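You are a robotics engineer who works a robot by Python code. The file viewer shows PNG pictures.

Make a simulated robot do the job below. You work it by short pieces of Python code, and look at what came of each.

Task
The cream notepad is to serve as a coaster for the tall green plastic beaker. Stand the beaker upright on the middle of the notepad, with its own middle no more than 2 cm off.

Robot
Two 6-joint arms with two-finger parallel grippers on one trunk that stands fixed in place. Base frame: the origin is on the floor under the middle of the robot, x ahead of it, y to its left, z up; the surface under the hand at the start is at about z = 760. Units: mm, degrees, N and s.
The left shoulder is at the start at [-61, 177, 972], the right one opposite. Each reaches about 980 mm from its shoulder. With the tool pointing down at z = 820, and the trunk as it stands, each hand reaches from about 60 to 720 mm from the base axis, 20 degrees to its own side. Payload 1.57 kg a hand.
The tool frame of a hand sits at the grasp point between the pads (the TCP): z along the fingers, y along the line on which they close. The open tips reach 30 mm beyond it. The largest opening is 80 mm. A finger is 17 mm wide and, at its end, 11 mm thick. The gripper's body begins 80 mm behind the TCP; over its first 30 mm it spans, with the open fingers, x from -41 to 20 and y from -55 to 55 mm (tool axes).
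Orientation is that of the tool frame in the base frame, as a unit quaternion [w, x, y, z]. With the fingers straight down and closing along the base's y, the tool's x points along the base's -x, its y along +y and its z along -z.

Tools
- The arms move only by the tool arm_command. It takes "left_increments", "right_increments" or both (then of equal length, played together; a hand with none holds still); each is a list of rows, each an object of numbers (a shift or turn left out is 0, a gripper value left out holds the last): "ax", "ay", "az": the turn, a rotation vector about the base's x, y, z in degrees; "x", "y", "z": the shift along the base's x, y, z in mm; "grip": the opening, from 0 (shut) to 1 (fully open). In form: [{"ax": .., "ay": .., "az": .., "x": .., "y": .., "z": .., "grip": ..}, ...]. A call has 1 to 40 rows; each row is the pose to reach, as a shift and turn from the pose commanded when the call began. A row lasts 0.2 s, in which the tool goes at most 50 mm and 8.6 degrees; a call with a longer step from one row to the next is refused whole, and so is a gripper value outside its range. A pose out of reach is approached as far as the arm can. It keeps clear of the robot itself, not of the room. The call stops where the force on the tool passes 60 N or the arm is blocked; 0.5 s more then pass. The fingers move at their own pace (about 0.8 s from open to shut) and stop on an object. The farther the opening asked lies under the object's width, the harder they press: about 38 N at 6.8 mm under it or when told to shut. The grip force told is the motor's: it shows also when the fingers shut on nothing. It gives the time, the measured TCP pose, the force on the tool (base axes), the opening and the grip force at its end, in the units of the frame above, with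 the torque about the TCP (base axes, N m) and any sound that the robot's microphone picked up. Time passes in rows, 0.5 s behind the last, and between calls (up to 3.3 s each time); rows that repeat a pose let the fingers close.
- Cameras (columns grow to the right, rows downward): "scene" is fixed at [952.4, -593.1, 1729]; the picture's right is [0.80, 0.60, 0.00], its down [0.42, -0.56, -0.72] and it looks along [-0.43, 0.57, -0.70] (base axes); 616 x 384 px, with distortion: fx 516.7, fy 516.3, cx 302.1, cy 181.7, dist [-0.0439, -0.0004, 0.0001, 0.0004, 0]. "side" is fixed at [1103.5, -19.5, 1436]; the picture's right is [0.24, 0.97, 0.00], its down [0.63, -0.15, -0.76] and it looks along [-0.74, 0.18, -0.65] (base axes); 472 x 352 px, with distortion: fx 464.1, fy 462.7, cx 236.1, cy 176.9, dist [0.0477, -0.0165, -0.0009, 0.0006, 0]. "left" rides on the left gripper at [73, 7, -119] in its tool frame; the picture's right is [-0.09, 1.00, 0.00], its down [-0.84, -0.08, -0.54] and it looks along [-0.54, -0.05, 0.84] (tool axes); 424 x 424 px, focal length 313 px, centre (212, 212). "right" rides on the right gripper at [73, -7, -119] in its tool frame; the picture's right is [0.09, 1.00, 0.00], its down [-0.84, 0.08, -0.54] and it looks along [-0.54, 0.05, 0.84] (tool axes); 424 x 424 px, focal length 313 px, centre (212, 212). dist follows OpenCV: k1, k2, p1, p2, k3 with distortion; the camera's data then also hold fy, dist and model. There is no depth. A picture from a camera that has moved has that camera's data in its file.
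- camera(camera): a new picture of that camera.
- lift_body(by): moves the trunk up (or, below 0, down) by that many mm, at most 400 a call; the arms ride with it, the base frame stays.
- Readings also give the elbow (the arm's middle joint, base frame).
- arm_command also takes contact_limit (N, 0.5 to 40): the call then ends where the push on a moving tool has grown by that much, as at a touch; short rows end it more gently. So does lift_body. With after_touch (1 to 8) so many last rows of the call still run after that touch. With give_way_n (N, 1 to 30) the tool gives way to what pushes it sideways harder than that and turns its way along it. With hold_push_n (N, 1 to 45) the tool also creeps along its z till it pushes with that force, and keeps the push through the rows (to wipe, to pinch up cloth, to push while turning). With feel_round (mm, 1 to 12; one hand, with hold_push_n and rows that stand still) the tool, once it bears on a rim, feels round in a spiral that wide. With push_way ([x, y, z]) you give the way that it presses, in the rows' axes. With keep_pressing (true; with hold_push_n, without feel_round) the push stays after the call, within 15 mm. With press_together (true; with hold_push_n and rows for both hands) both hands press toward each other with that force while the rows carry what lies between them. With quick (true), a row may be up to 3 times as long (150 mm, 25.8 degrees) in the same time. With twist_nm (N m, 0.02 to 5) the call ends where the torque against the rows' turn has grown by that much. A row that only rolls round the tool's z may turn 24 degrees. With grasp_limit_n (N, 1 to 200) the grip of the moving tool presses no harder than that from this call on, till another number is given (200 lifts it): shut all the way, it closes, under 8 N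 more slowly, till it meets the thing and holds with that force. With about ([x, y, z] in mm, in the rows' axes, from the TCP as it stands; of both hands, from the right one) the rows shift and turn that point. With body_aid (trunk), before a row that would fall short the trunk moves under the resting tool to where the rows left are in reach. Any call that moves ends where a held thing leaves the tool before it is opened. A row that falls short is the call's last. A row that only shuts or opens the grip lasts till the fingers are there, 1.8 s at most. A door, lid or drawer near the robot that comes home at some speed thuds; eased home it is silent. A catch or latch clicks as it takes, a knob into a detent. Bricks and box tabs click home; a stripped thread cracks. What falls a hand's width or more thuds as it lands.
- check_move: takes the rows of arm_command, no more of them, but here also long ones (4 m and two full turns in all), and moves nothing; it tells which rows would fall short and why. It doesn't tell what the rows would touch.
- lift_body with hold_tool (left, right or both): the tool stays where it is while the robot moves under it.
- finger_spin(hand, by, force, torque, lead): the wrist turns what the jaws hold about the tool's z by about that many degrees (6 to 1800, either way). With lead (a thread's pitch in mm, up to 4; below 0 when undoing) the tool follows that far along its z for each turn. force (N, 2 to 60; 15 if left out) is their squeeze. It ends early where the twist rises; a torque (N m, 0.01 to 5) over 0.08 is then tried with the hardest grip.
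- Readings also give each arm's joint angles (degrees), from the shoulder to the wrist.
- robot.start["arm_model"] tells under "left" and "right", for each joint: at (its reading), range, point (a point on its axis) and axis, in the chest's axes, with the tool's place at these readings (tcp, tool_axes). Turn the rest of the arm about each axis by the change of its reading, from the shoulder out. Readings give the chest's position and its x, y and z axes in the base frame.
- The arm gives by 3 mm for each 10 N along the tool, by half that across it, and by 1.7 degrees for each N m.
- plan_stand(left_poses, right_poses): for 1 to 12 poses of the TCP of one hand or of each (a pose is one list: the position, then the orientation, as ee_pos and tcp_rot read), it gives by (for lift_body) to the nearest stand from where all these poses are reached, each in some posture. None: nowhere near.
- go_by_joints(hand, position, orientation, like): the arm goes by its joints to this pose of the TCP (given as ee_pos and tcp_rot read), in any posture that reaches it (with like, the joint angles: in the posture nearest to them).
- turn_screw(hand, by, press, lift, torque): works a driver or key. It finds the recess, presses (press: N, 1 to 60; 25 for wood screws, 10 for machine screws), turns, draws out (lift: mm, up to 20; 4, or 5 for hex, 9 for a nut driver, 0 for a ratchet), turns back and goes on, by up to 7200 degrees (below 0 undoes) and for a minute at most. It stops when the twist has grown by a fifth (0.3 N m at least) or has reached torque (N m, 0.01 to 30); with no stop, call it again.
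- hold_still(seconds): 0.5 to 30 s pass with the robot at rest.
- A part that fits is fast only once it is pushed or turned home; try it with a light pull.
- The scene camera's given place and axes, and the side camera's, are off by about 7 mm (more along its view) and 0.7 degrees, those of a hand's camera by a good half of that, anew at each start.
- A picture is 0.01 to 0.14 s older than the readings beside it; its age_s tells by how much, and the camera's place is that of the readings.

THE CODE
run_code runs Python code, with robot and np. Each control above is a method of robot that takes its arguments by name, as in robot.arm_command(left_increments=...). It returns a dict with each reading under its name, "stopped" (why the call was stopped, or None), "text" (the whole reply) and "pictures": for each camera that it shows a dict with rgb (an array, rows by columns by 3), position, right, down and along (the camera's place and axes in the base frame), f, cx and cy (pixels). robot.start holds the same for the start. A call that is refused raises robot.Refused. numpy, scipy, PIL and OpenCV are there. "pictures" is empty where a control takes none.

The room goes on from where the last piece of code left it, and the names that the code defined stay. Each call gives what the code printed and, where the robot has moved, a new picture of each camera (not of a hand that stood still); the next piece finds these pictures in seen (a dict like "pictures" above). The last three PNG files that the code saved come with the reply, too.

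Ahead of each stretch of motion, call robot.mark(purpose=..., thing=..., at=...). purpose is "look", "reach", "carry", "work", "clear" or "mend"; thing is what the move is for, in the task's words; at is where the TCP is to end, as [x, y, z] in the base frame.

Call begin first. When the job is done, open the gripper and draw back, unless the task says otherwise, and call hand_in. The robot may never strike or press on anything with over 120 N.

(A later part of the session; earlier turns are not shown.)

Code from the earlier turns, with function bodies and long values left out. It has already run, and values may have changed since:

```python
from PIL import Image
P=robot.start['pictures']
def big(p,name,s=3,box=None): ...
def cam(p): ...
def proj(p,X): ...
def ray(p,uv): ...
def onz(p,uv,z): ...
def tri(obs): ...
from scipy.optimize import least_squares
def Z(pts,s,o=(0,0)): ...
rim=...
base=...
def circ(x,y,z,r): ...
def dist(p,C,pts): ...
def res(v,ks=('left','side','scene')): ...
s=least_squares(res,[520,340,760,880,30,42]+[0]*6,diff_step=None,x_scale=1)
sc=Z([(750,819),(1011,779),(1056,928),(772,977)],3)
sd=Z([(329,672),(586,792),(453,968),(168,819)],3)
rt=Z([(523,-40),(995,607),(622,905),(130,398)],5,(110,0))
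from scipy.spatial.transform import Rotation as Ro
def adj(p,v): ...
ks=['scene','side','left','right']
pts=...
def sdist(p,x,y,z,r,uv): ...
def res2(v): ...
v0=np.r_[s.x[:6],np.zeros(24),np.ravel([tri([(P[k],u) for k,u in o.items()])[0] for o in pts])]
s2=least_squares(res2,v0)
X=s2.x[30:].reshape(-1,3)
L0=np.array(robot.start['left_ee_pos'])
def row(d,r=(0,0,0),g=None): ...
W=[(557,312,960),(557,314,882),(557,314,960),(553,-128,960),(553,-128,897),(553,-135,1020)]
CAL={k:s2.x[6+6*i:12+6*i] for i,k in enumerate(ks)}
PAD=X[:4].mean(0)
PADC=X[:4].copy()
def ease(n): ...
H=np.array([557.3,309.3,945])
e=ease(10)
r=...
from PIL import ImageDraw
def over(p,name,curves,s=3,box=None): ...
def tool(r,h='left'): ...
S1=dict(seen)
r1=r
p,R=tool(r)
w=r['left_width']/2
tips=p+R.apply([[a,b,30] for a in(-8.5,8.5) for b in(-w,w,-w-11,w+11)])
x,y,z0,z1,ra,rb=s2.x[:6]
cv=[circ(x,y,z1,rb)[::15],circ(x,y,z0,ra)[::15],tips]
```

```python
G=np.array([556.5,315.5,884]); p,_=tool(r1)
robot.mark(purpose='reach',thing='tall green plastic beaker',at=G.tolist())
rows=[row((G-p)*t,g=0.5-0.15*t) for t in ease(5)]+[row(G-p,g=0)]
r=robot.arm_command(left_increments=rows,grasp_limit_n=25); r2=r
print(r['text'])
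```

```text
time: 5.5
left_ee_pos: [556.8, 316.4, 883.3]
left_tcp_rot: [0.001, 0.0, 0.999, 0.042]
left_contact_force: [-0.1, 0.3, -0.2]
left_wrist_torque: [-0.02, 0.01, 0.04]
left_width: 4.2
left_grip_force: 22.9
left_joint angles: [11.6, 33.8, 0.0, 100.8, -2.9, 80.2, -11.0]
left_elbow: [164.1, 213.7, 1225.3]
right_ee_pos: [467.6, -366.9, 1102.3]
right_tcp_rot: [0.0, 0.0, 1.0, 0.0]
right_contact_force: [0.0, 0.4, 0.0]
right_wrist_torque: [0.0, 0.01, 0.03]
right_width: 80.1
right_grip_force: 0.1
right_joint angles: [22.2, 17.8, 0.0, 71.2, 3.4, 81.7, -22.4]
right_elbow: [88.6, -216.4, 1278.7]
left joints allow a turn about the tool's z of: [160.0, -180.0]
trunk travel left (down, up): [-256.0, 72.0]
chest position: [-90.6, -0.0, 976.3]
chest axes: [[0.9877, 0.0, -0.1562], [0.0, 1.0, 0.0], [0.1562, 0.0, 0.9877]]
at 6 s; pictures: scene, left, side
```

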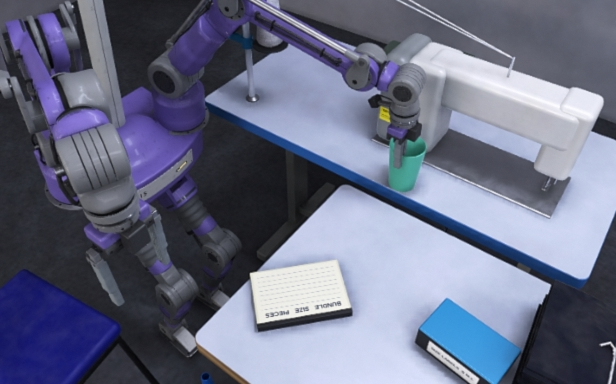

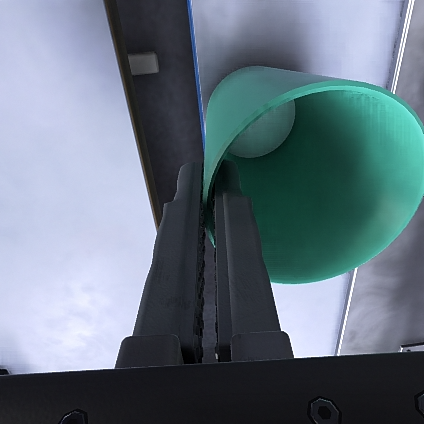

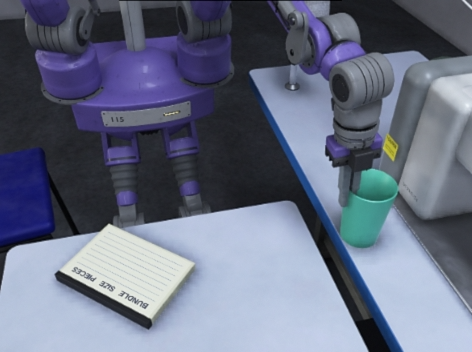

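```python
S2=dict(seen); p,_=tool(r2)
T=np.array([PAD[0],PAD[1]-44,916.])
robot.mark(purpose='carry',thing='tall green plastic beaker',at=T.tolist())
B=[p,p+[0,0,120],T+[0,0,90],T]
bez=lambda t:(1-t)**3*B[0]+3*(1-t)**2*t*B[1]+3*(1-t)*t*t*B[2]+t**3*B[3]
tt=np.linspace(0,1,500);Q=np.array([bez(t) for t in tt]);sl=np.r_[0,np.cumsum(np.linalg.norm(np.diff(Q,axis=0),axis=1))]
W=np.array([bez(np.interp(u*sl[-1],sl,tt)) for u in ease(20)])
r=robot.arm_command(left_increments=[row(w-p) for w in W]); r3=r
print(r['text'])
```

```text
time: 9.9
left_ee_pos: [548.7, -131.7, 917.2]
left_tcp_rot: [0.001, 0.0, 0.999, 0.042]
left_contact_force: [0.5, 0.0, -0.8]
left_wrist_torque: [-0.05, -0.01, 0.01]
left_width: 4.2
left_grip_force: 23.1
left_joint angles: [-29.4, 45.7, 0.0, 86.9, -8.6, 84.5, 30.2]
left_elbow: [187.3, 53.9, 1176.1]
right_ee_pos: [467.5, -366.9, 1102.3]
right_tcp_rot: [0.0, 0.0, 1.0, 0.0]
right_contact_force: [-0.8, -0.5, -0.5]
right_wrist_torque: [0.03, -0.02, 0.0]
right_width: 80.1
right_grip_force: 0.0
right_joint angles: [22.2, 17.8, 0.0, 71.2, 3.4, 81.7, -22.4]
right_elbow: [88.6, -216.4, 1278.7]
left joints allow a turn about the tool's z of: [200.0, -140.0]
trunk travel left (down, up): [-256.0, 72.0]
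chest position: [-90.5, -0.0, 976.3]
chest axes: [[0.9877, 0.0, -0.1562], [0.0, 1.0, 0.0], [0.1562, 0.0, 0.9877]]
at 10 s; pictures: scene, left, side
```

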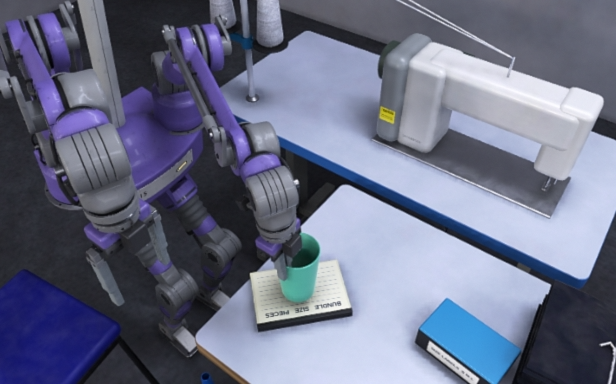

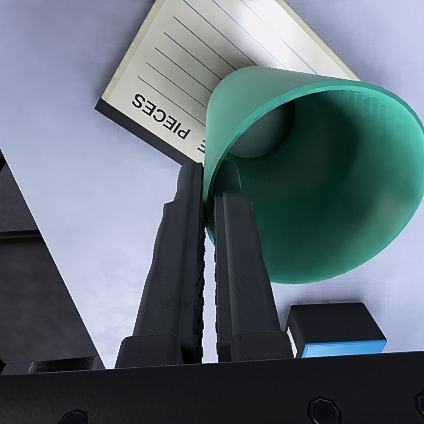

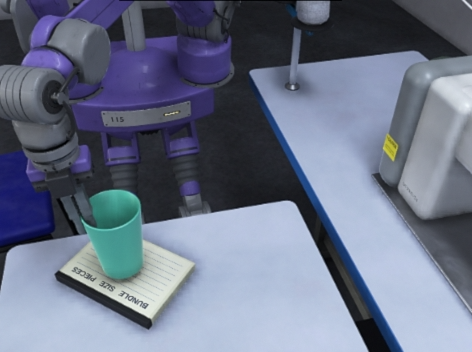

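```python
S3=dict(seen); d=tool(r3)[0]-tool(r2)[0]
bx,by=557+d[0],360+d[1]; print(bx,by,PAD)
edge=np.vstack([np.linspace(PADC[i],PADC[(i+1)%4],15) for i in range(4)])
cv=[circ(bx,by,z1+d[2],rb)[::15],circ(bx,by,z0+d[2],ra)[::15],edge]
over(adj(S3['left'],CAL['left']),'a.png',cv,3)
over(adj(S3['side'],CAL['side']),'b.png',cv,6,(40,170,210,340))
over(adj(S3['scene'],CAL['scene']),'c.png',cv,8,(235,220,365,340))
```

```text
548.9000000000001 -88.09999999999997 [548.03715924 -85.81436248 775.48847851]
at 10 s; pictures: a.png, b.png, c.png
```

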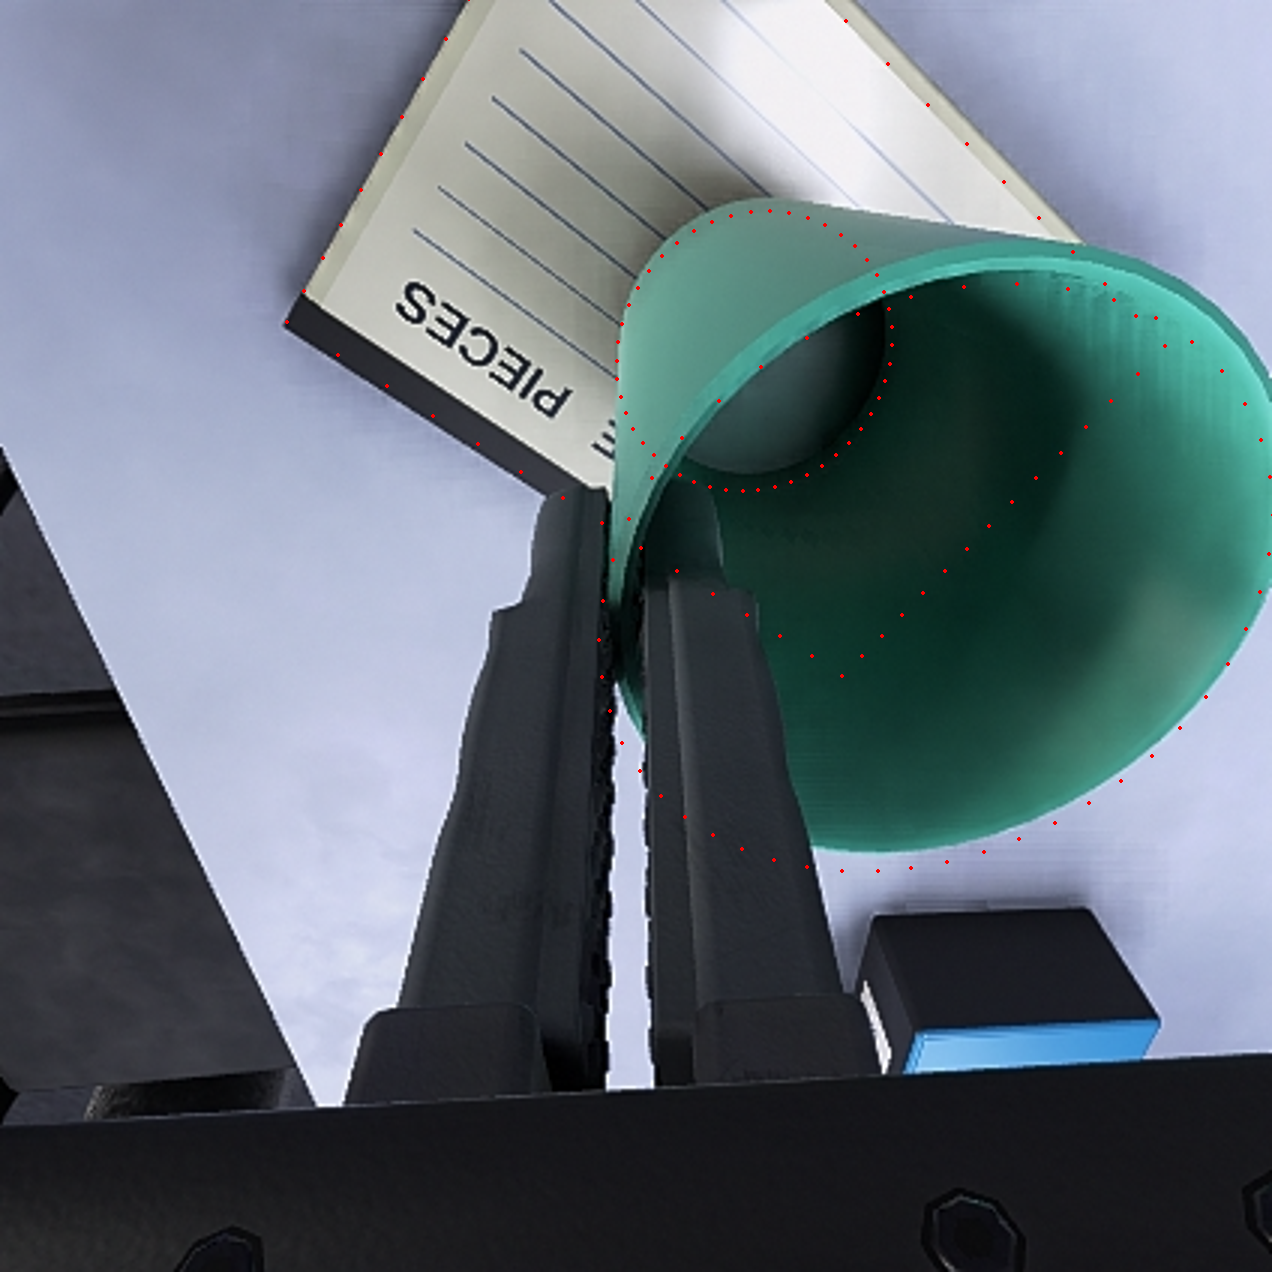

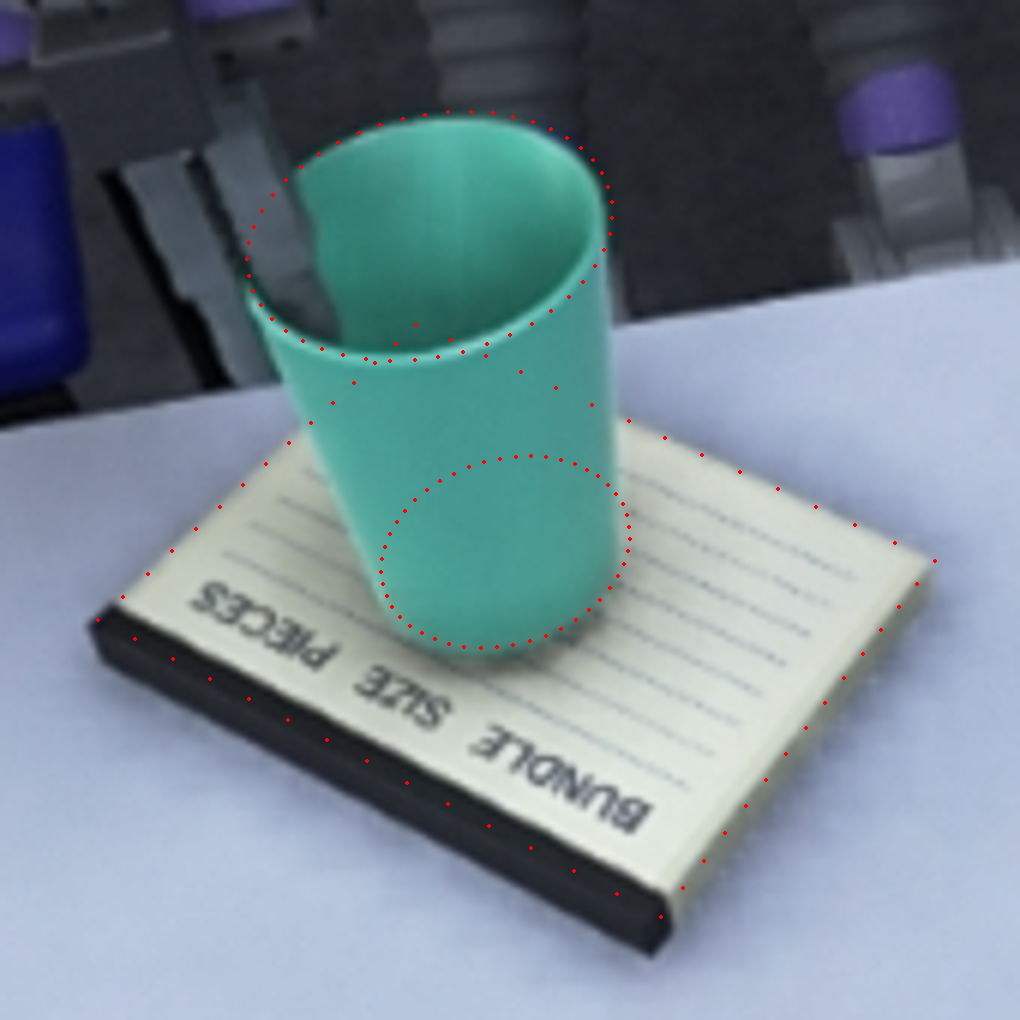

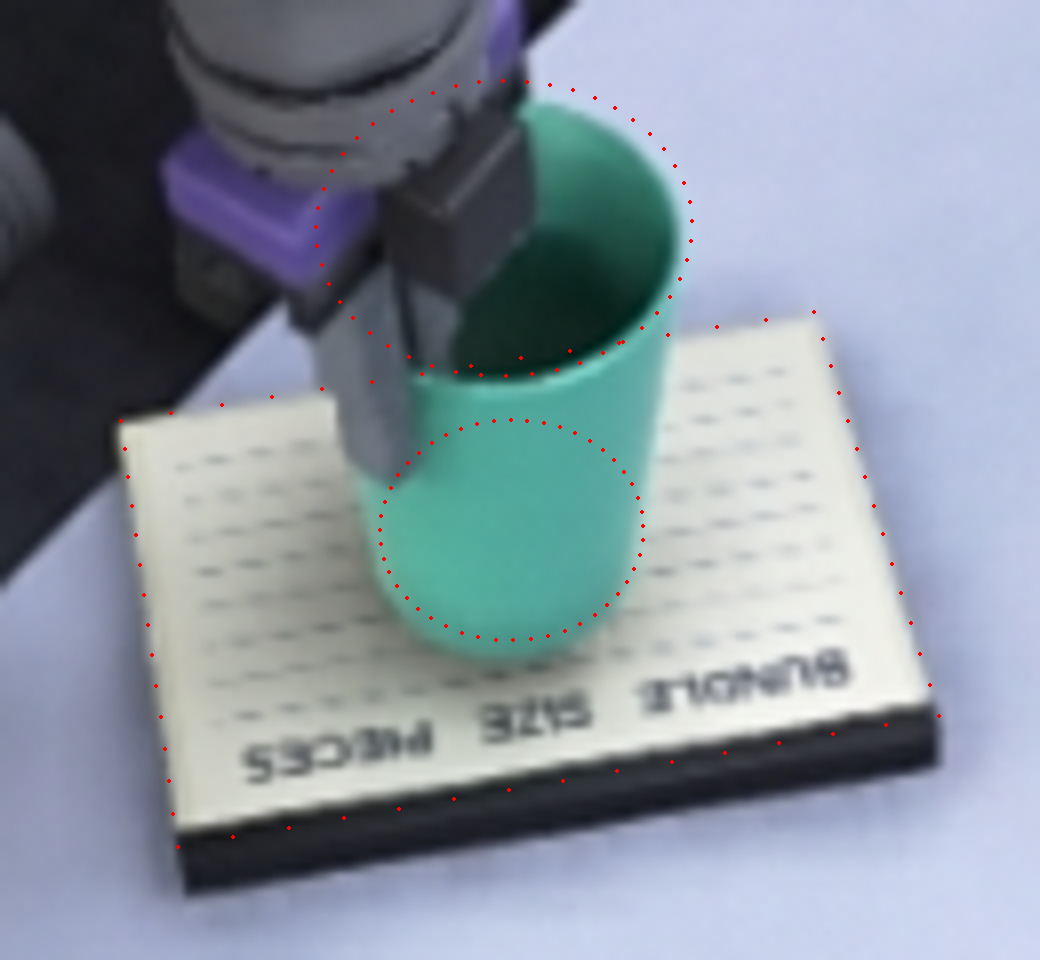

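```python
robot.mark(purpose='carry',thing='tall green plastic beaker',at=[548,-127.5,896.5])
zs=[4,8,12]+list(range(14,31,2))
r=robot.arm_command(left_increments=[row((-0.5*min(1,z/12),4*min(1,z/12),-z)) for z in zs],contact_limit=3); r4=r
print(r['text'])
```

```text
time: 11.6
left_ee_pos: [548.4, -127.7, 901.3]
left_tcp_rot: [0.001, 0.0, 0.999, 0.042]
left_contact_force: [0.0, -0.4, -0.1]
left_wrist_torque: [0.0, 0.0, 0.03]
left_width: 4.2
left_grip_force: 23.8
left_joint angles: [-29.1, 45.6, 0.0, 89.6, -8.6, 84.5, 29.8]
left_elbow: [188.2, 58.8, 1175.9]
right_ee_pos: [467.5, -366.9, 1102.3]
right_tcp_rot: [0.0, 0.0, 1.0, 0.0]
right_contact_force: [-0.5, -0.9, 0.1]
right_wrist_torque: [0.0, 0.03, -0.01]
right_width: 80.1
right_grip_force: 0.1
right_joint angles: [22.2, 17.8, 0.0, 71.2, 3.4, 81.7, -22.4]
right_elbow: [88.6, -216.4, 1278.7]
left joints allow a turn about the tool's z of: [200.0, -140.0]
trunk travel left (down, up): [-256.0, 72.0]
chest position: [-90.6, -0.0, 976.3]
chest axes: [[0.9877, 0.0, -0.1561], [0.0, 1.0, 0.0], [0.1561, 0.0, 0.9877]]
stopped in row 6 (left hand): the force on the tool changed by as much as was asked; the commanded pose now lies on the row's line, as far along as the tool got
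at 12 s; pictures: scene, left, side
```

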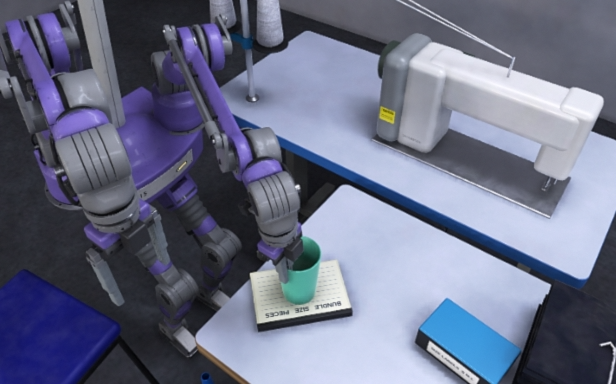

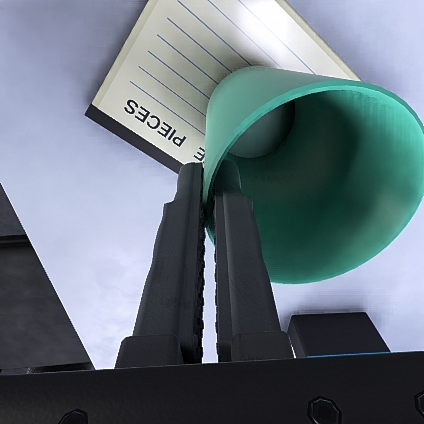

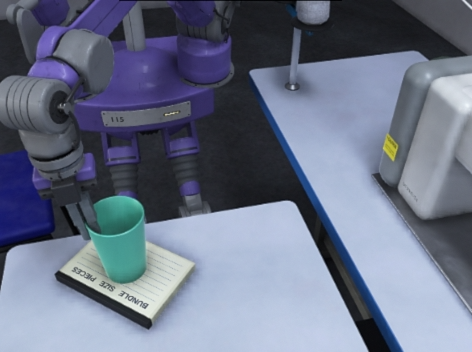

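```python
p,R=tool(r4); up=-R.apply([0,0,1])*140
robot.mark(purpose='clear',thing='tall green plastic beaker',at=(p+up).tolist())
r=robot.arm_command(left_increments=[row((0,0,0),g=0.45)]+[row(up*t,g=0.45 if t<0.6 else 1) for t in ease(8)]); r5=r
print(r['text'])
```

```text
time: 14.0
left_ee_pos: [547.8, -135.7, 1028.0]
left_tcp_rot: [0.0, 0.0, 0.999, 0.042]
left_contact_force: [0.6, 0.1, 0.5]
left_wrist_torque: [0.01, 0.01, -0.02]
left_width: 79.7
left_grip_force: 0.0
left_joint angles: [-30.7, 55.8, 0.0, 56.7, -8.7, 84.7, 31.5]
left_elbow: [212.0, 29.0, 1122.4]
left hand out of reach, approached as far as the arm can: row 8 (row 8: the arm is stretched; short by 9.0 mm and 0.0 degrees)
right_ee_pos: [467.3, -366.7, 1102.4]
right_tcp_rot: [0.0, 0.0, 1.0, 0.0]
right_contact_force: [0.3, 0.1, -0.2]
right_wrist_torque: [0.02, 0.0, -0.02]
right_width: 80.1
right_grip_force: 0.1
right_joint angles: [22.2, 17.8, 0.0, 71.2, 3.4, 81.7, -22.4]
right_elbow: [88.6, -216.4, 1278.7]
left joints allow a turn about the tool's z of: [200.0, -140.0]
trunk travel left (down, up): [-256.0, 72.0]
chest position: [-90.7, 0.1, 976.3]
chest axes: [[0.9878, 0.0, -0.156], [0.0, 1.0, -0.0001], [0.156, 0.0001, 0.9878]]
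at 14 s; pictures: scene, left, side
```

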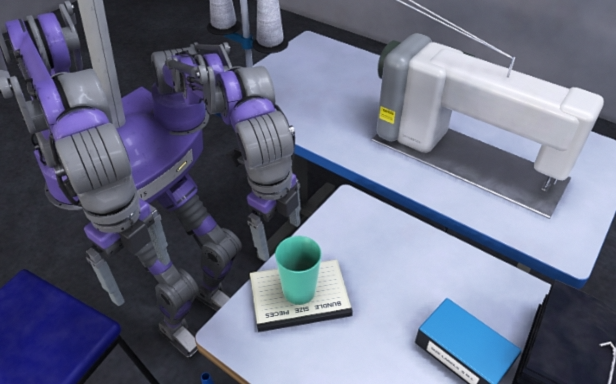

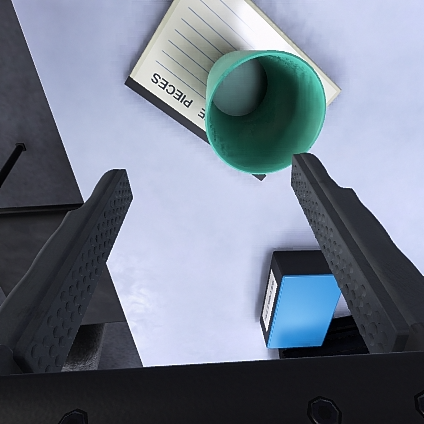

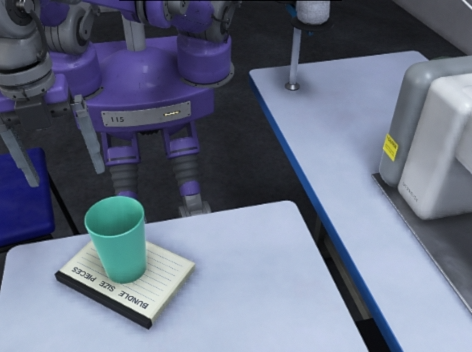

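```python
S5=dict(seen)
cv=[circ(PAD[0],PAD[1],PAD[2]+z1-z0,rb)[::15],circ(PAD[0],PAD[1],PAD[2],ra)[::15],edge]
over(adj(S5['left'],CAL['left']),'a.png',cv,4,(110,0,360,200))
over(adj(S5['side'],CAL['side']),'b.png',cv,5,(40,170,210,340))
over(adj(S5['scene'],CAL['scene']),'c.png',cv,7,(235,220,365,340))
```

```text
at 14 s; pictures: a.png, b.png, c.png
```

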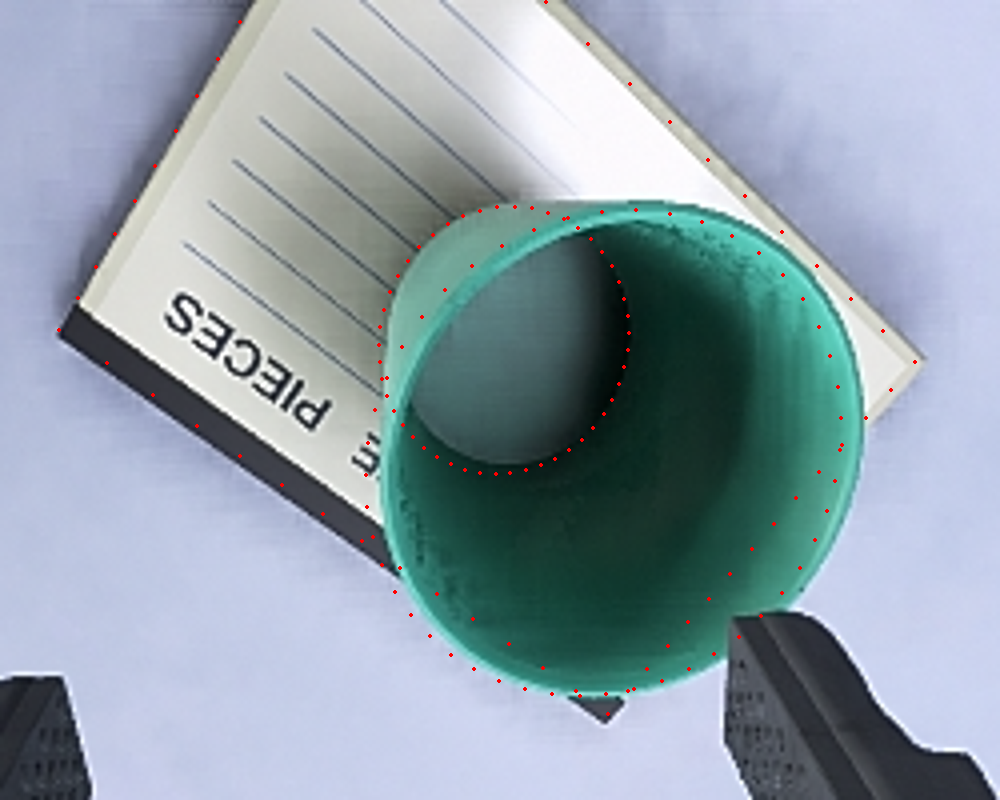

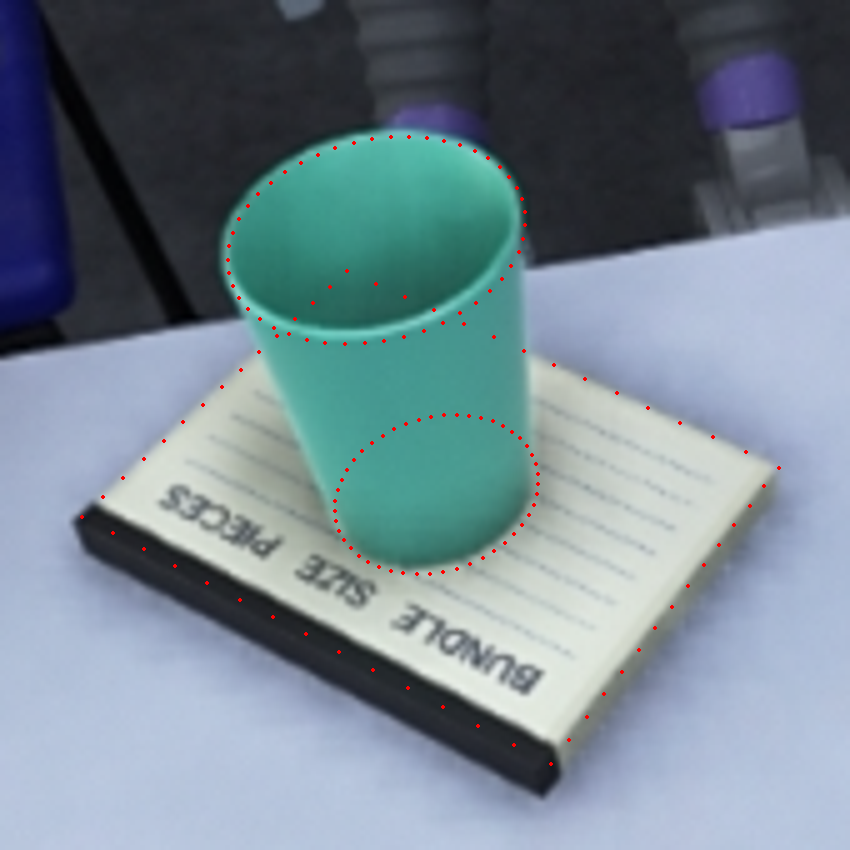

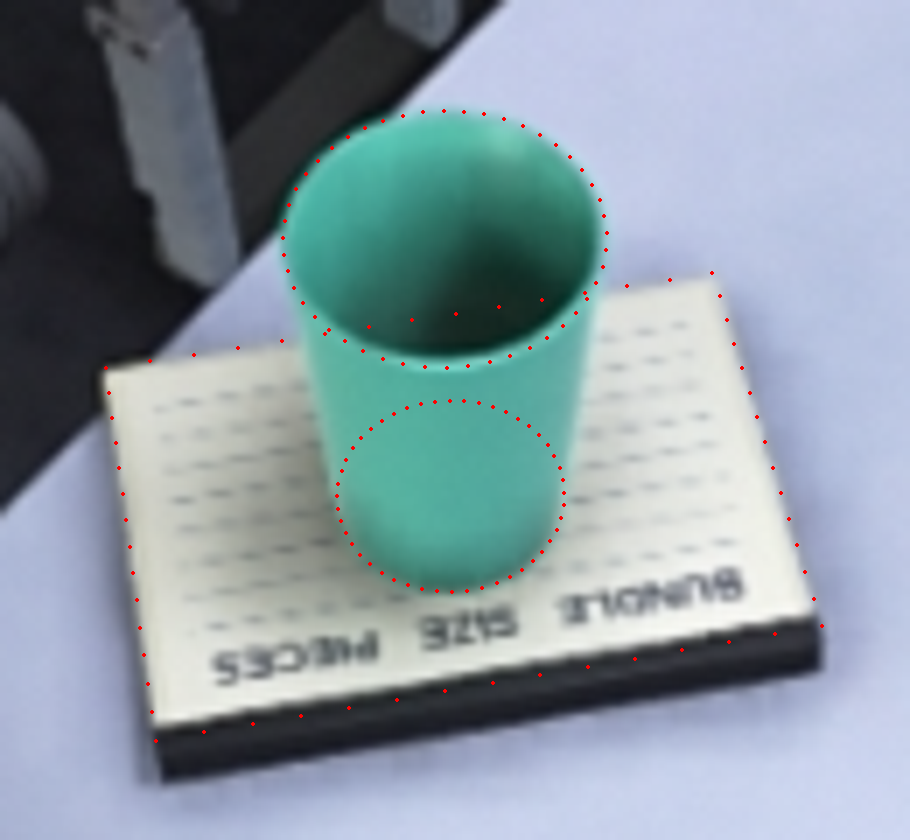

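Request:
hand_in()

```text
Handed in.
```

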